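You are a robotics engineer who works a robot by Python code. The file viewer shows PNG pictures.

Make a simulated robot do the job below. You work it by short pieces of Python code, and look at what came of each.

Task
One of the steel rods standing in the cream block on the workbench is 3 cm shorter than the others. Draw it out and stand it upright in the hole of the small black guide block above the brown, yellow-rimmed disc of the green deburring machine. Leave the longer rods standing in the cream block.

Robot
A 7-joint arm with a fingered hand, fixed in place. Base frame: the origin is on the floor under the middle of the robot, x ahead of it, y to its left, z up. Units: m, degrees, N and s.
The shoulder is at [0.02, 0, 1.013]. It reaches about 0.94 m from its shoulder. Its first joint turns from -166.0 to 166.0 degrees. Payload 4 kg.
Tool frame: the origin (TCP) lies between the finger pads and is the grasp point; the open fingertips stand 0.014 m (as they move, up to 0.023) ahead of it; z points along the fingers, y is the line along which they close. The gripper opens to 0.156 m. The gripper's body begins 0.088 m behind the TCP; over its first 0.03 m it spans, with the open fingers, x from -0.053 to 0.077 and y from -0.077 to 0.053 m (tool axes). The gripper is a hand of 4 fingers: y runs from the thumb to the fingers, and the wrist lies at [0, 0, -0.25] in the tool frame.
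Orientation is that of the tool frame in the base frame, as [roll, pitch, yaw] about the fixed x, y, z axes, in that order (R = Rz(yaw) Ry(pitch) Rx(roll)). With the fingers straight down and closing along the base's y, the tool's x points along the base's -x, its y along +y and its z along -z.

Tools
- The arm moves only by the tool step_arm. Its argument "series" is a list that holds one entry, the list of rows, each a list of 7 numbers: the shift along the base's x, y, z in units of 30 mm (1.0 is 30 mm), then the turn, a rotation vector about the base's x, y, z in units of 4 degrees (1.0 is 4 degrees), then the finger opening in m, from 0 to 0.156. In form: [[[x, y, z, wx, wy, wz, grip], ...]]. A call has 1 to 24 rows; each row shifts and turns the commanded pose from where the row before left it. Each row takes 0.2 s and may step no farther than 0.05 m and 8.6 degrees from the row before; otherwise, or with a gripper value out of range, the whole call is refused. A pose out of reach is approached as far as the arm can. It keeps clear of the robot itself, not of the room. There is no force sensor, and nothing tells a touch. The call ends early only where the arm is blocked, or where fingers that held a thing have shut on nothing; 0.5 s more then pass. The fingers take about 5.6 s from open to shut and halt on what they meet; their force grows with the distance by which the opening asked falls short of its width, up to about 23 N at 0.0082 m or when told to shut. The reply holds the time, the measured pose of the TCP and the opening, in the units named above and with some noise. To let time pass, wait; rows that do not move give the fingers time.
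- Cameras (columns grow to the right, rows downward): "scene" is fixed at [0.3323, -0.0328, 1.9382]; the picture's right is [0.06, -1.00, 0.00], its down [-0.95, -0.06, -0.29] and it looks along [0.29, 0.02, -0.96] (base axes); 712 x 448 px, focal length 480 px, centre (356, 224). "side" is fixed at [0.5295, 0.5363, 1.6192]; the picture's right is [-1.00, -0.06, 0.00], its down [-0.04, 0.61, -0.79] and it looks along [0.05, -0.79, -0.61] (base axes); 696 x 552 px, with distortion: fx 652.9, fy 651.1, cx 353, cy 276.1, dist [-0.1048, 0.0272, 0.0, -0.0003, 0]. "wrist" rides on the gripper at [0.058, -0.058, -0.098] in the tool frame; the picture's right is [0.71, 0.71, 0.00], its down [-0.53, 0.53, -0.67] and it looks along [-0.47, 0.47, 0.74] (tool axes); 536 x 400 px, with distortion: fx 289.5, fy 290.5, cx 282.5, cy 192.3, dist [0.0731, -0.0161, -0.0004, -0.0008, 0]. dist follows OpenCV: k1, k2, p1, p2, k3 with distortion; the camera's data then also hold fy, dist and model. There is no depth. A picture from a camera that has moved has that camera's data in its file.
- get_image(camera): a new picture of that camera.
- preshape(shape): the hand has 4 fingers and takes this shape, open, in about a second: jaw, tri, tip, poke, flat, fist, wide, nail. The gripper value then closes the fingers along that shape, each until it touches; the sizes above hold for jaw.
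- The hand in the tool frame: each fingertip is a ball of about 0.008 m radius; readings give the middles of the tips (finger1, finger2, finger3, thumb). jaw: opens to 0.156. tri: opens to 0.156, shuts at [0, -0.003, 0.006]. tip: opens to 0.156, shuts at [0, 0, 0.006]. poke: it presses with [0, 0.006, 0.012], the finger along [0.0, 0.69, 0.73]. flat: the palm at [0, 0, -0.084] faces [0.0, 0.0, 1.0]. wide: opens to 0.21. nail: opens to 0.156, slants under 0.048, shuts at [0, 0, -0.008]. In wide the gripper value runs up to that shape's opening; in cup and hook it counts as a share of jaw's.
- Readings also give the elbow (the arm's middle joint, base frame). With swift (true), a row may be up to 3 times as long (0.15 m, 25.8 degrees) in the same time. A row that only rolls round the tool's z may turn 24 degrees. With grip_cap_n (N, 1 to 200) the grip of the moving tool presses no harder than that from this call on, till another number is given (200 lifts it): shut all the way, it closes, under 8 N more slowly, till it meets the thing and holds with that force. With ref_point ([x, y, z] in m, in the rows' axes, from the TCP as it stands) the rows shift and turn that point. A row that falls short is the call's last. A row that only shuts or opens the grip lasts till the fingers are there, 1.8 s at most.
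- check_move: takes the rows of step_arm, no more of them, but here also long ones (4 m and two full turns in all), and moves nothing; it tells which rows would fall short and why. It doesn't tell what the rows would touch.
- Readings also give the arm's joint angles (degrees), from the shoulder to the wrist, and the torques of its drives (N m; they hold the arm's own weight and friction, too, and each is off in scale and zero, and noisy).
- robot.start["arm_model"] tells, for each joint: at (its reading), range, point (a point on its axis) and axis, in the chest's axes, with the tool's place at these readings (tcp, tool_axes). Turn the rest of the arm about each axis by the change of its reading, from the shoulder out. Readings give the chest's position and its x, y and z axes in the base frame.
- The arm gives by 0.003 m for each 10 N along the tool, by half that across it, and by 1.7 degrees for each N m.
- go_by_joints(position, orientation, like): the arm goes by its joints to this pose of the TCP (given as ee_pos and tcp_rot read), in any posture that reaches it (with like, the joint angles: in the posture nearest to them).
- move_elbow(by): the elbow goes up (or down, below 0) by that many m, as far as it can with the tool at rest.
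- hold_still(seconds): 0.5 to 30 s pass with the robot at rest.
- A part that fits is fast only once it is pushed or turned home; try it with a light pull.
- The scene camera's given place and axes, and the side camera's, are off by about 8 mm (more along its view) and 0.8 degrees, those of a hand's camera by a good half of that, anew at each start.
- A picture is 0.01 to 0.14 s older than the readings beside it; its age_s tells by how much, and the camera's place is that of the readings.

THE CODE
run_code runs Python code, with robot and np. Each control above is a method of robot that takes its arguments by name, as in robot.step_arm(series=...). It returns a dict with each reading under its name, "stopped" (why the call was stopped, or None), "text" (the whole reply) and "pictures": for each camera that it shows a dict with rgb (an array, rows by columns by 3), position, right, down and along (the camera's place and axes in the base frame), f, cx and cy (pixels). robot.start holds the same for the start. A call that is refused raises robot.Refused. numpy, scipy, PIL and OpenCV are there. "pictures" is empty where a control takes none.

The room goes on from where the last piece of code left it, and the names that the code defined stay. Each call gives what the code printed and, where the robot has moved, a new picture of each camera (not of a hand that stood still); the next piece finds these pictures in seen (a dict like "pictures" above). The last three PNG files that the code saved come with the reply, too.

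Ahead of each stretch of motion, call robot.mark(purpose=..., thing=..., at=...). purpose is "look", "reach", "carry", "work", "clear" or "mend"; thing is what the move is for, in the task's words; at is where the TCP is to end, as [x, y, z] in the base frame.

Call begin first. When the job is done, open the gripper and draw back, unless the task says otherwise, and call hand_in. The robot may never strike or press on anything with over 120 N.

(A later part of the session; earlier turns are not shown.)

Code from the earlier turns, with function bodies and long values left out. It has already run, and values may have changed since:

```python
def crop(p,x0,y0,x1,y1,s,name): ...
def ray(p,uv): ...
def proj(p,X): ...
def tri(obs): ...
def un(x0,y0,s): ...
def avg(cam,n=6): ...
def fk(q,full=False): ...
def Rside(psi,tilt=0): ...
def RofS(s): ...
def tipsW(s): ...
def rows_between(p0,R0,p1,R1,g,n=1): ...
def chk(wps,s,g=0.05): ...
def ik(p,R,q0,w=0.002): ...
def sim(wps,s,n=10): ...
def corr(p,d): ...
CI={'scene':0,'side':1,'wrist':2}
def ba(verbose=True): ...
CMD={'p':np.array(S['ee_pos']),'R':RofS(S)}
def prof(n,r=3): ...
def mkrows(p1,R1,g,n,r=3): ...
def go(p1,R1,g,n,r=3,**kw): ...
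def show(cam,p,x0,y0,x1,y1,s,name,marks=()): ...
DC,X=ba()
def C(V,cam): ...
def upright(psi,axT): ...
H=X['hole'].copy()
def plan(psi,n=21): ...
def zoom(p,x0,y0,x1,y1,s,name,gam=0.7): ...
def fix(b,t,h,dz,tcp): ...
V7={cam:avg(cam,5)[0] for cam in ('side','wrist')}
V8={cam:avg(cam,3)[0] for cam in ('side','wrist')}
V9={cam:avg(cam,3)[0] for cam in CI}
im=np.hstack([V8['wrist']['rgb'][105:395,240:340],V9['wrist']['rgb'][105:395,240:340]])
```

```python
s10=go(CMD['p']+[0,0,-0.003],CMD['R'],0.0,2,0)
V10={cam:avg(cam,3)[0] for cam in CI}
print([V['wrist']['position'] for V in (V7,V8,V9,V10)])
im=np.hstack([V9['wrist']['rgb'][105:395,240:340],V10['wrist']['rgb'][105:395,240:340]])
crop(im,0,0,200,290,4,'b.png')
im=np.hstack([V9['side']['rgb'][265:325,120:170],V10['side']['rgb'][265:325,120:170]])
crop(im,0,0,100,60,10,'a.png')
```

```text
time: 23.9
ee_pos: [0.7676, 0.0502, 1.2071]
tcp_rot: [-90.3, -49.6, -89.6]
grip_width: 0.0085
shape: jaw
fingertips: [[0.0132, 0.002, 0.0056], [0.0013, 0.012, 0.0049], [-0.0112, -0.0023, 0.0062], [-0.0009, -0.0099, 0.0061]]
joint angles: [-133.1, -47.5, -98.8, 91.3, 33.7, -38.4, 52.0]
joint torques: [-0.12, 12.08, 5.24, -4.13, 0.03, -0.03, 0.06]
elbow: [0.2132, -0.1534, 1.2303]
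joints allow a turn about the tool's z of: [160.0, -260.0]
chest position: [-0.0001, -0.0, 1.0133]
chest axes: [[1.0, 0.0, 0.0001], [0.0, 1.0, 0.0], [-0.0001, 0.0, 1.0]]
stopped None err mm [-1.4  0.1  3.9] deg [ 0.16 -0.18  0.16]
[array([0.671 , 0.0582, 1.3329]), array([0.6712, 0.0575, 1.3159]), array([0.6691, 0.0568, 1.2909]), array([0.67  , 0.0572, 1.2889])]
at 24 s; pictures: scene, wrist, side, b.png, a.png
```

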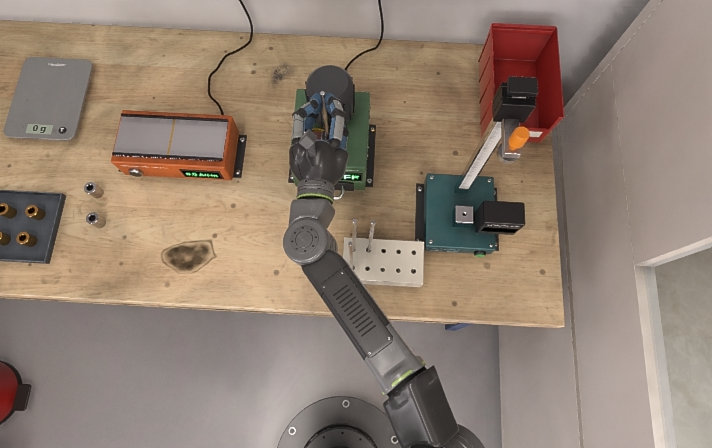

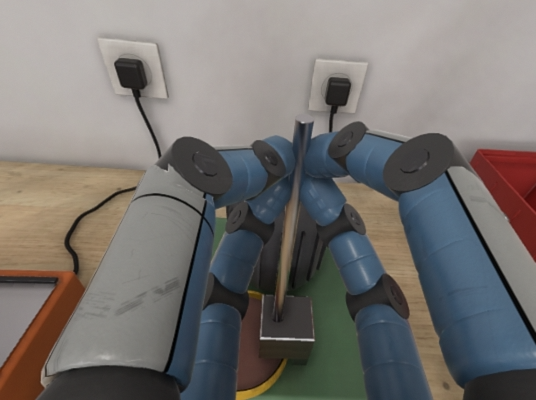

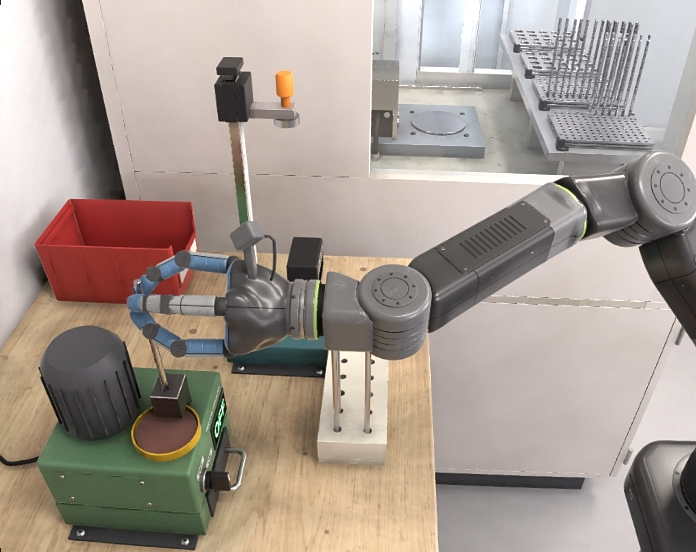

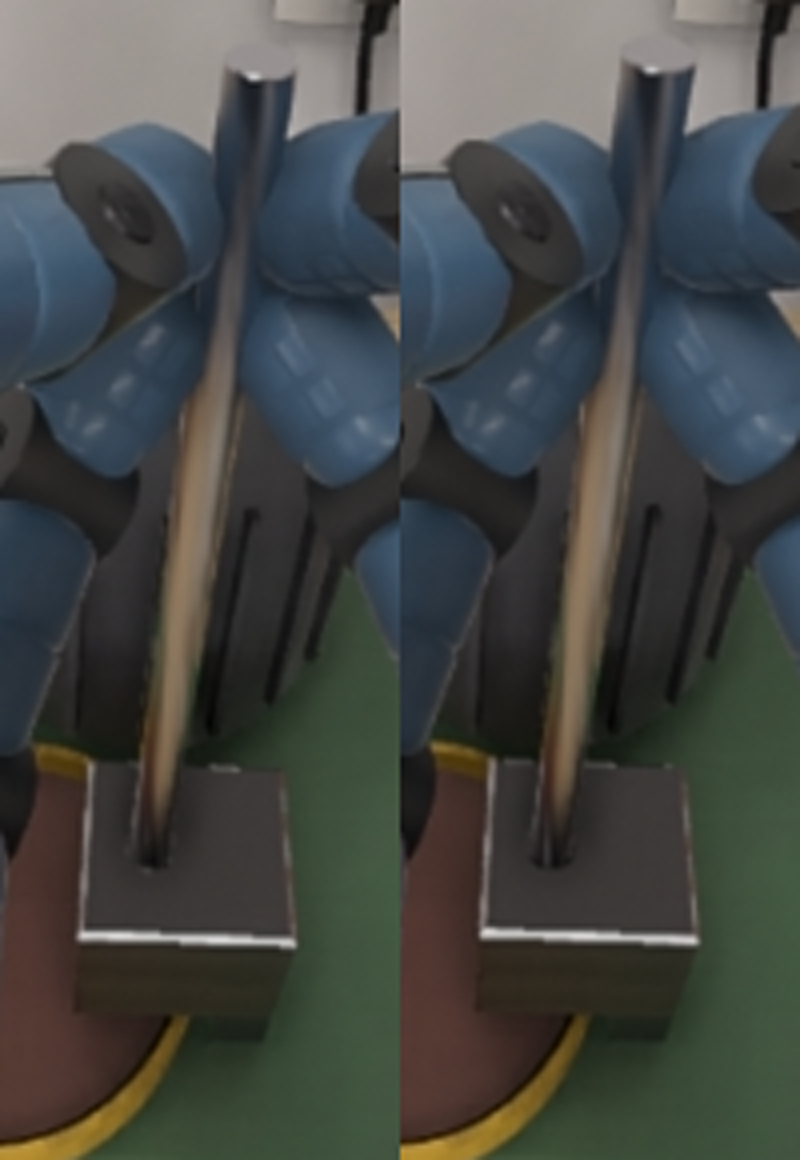

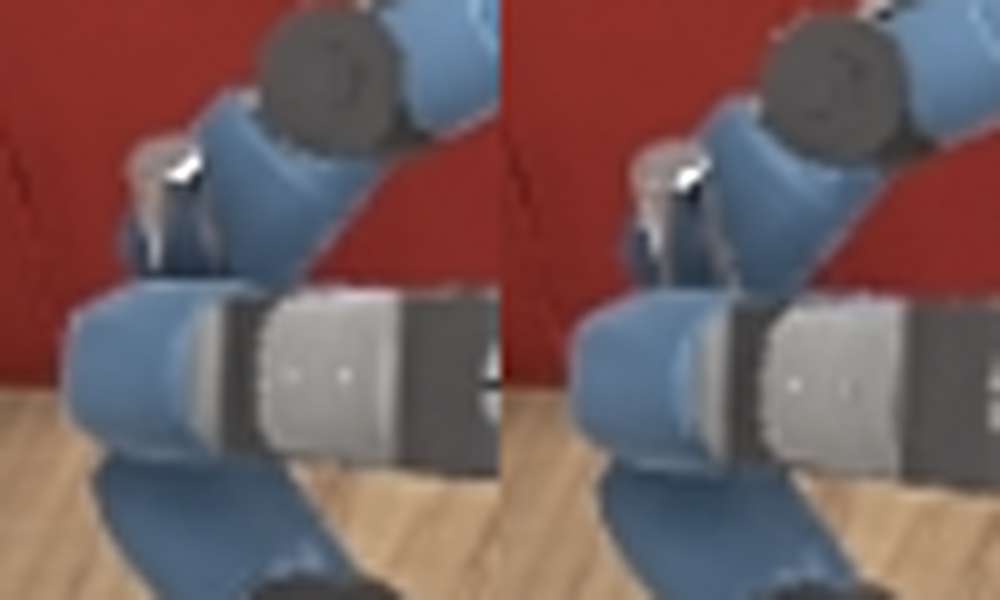

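```python
pe=CMD['p']+[-0.11,0,0.07]
robot.mark(purpose='clear',thing='the short steel rod',at=[float(v) for v in pe])
s11=robot.step_arm(series=[[[0,0,0,0,0,0,0.05]]]);print(s11['grip_width'],s11['fingertips'])
if s11['grip_width']>0.04:
    s12=go(pe,CMD['R'],0.09,10,3)
    VF={cam:avg(cam,4)[0] for cam in CI}
    M=[X[k] for k in('topA','topB','topC','hD','hole')]+[H+[0,0,0.154]]
    ua=show('scene',VF['scene'],280,80,440,295,5,'a.png',M)
    ub=show('side',VF['side'],110,260,410,480,4,'b.png',M)
```

```text
0.0491 [[0.0327, -0.0001, 0.0056], [-0.0006, 0.0331, 0.0072], [-0.0329, -0.0007, 0.0074], [-0.0003, -0.0335, 0.006]]
time: 27.9
ee_pos: [0.6576, 0.0515, 1.2737]
tcp_rot: [-90.5, -49.7, -89.2]
grip_width: 0.0895
shape: jaw
fingertips: [[0.0524, 0.0004, 0.0058], [0.0003, 0.0531, 0.0069], [-0.0522, 0.0002, 0.007], [-0.0003, -0.0532, 0.0056]]
joint angles: [-106.2, -32.3, -76.8, 107.2, 48.6, -36.8, 52.6]
joint torques: [-0.13, 6.45, 5.83, -7.65, -0.75, -0.38, 0.1]
elbow: [0.1003, -0.1482, 1.2949]
joints allow a turn about the tool's z of: [160.0, -270.0]
chest position: [-0.0, -0.0, 1.0133]
chest axes: [[1.0, 0.0, 0.0], [0.0, 1.0, 0.0], [0.0, 0.0, 1.0]]
stopped None err mm [-1.4  1.4  0.5] deg [ 0.06 -0.05  0.41]
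a.png [(350, 816), (375, 704), (466, 709), (590, 952), (239, 290), (212, 74)]
b.png [(1034, 258), (892, 238), (901, 166), (1043, 471), (224, 519), (114, 95)]
at 28 s; pictures: scene, wrist, side, a.png, b.png
```

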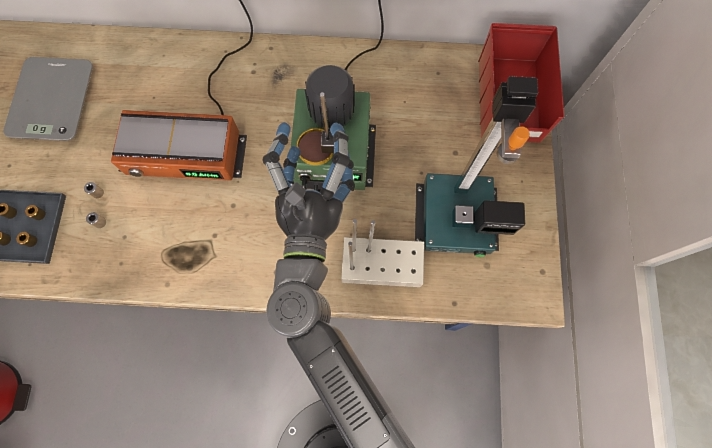

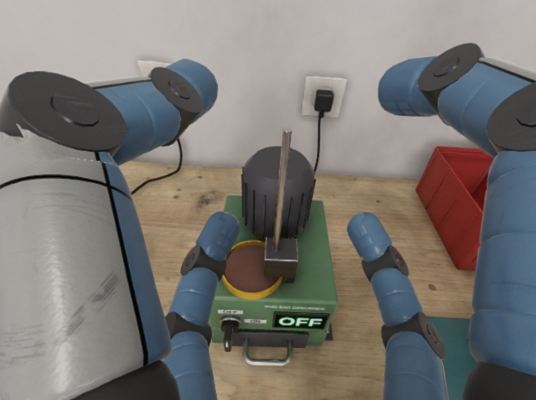

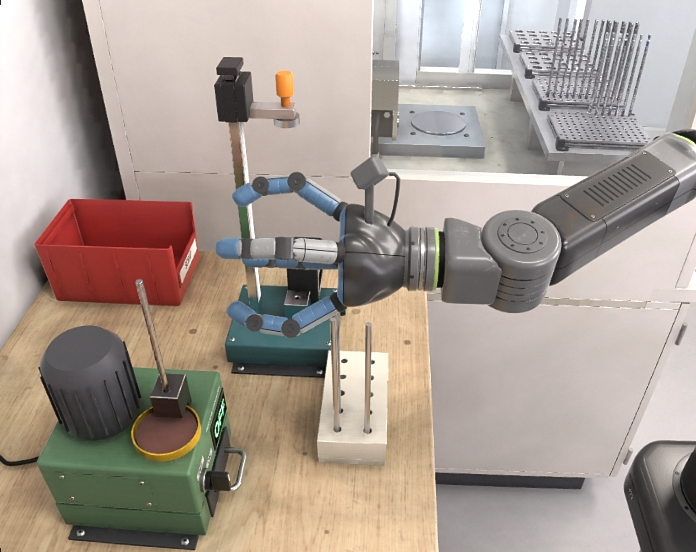

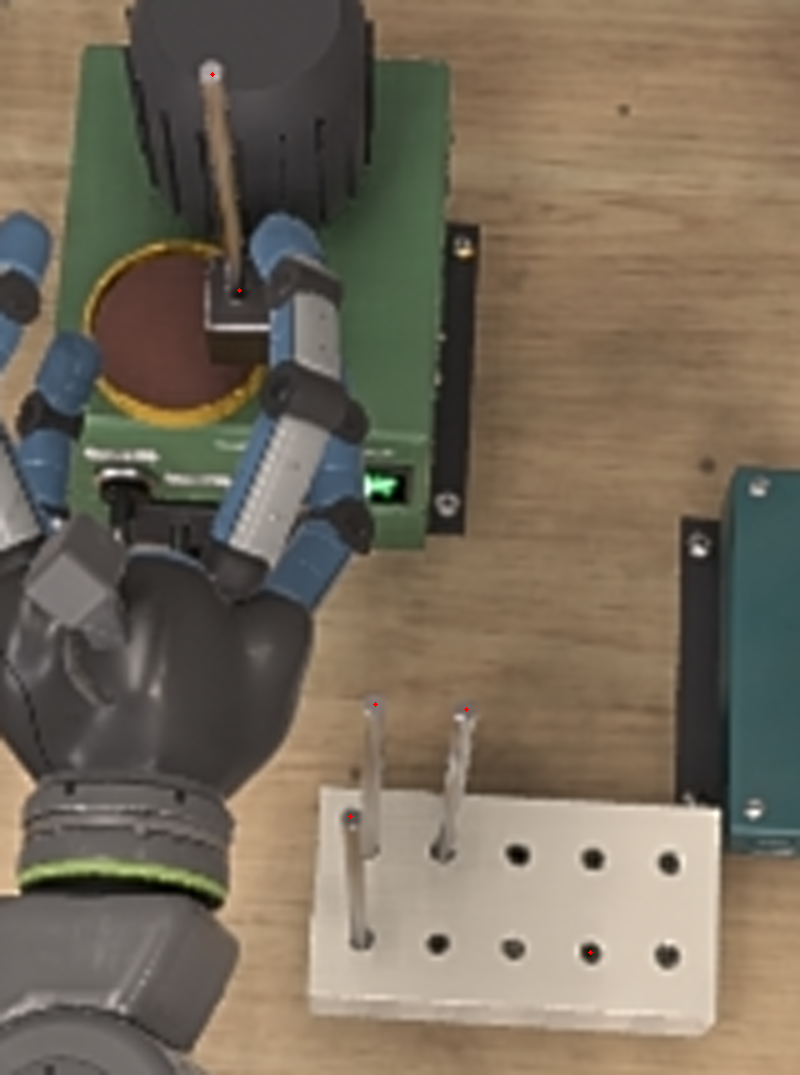

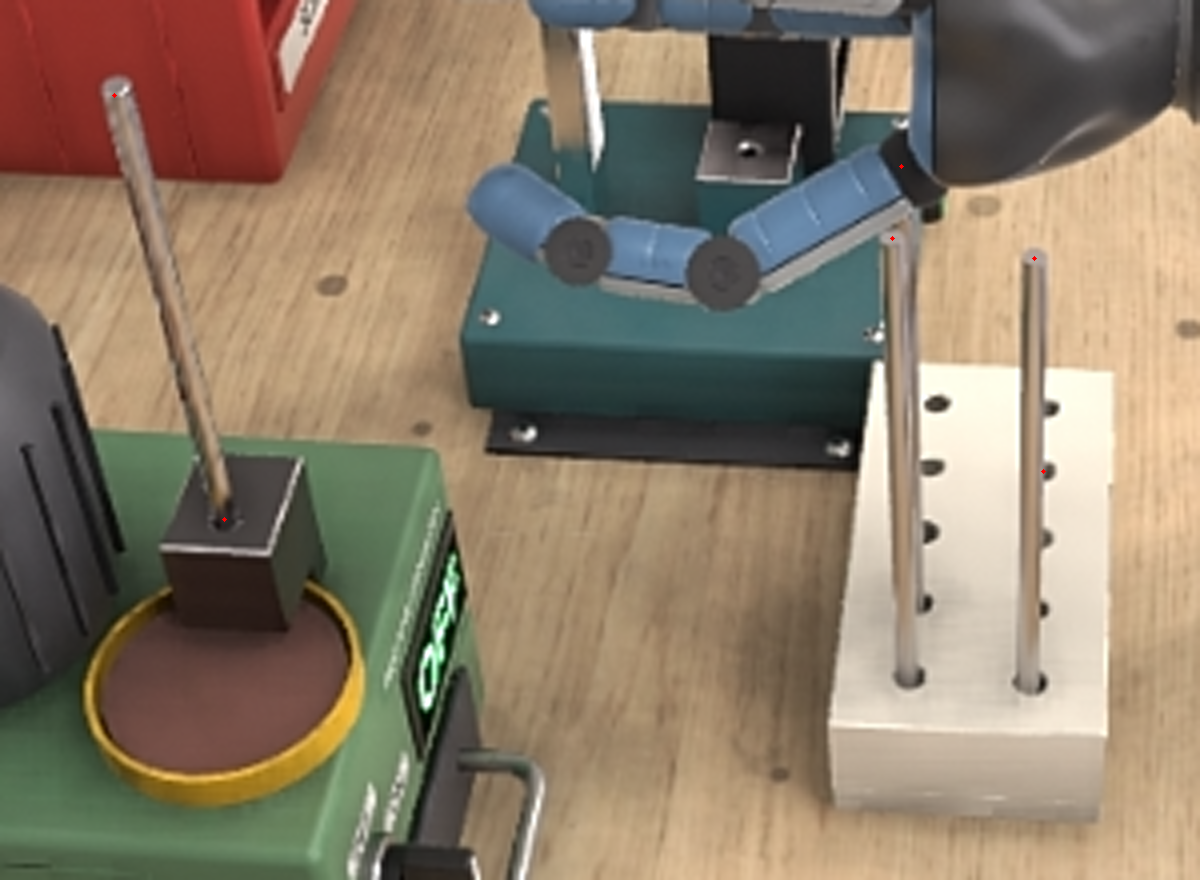

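Request:
hand_in()

```text
Handed in.
```

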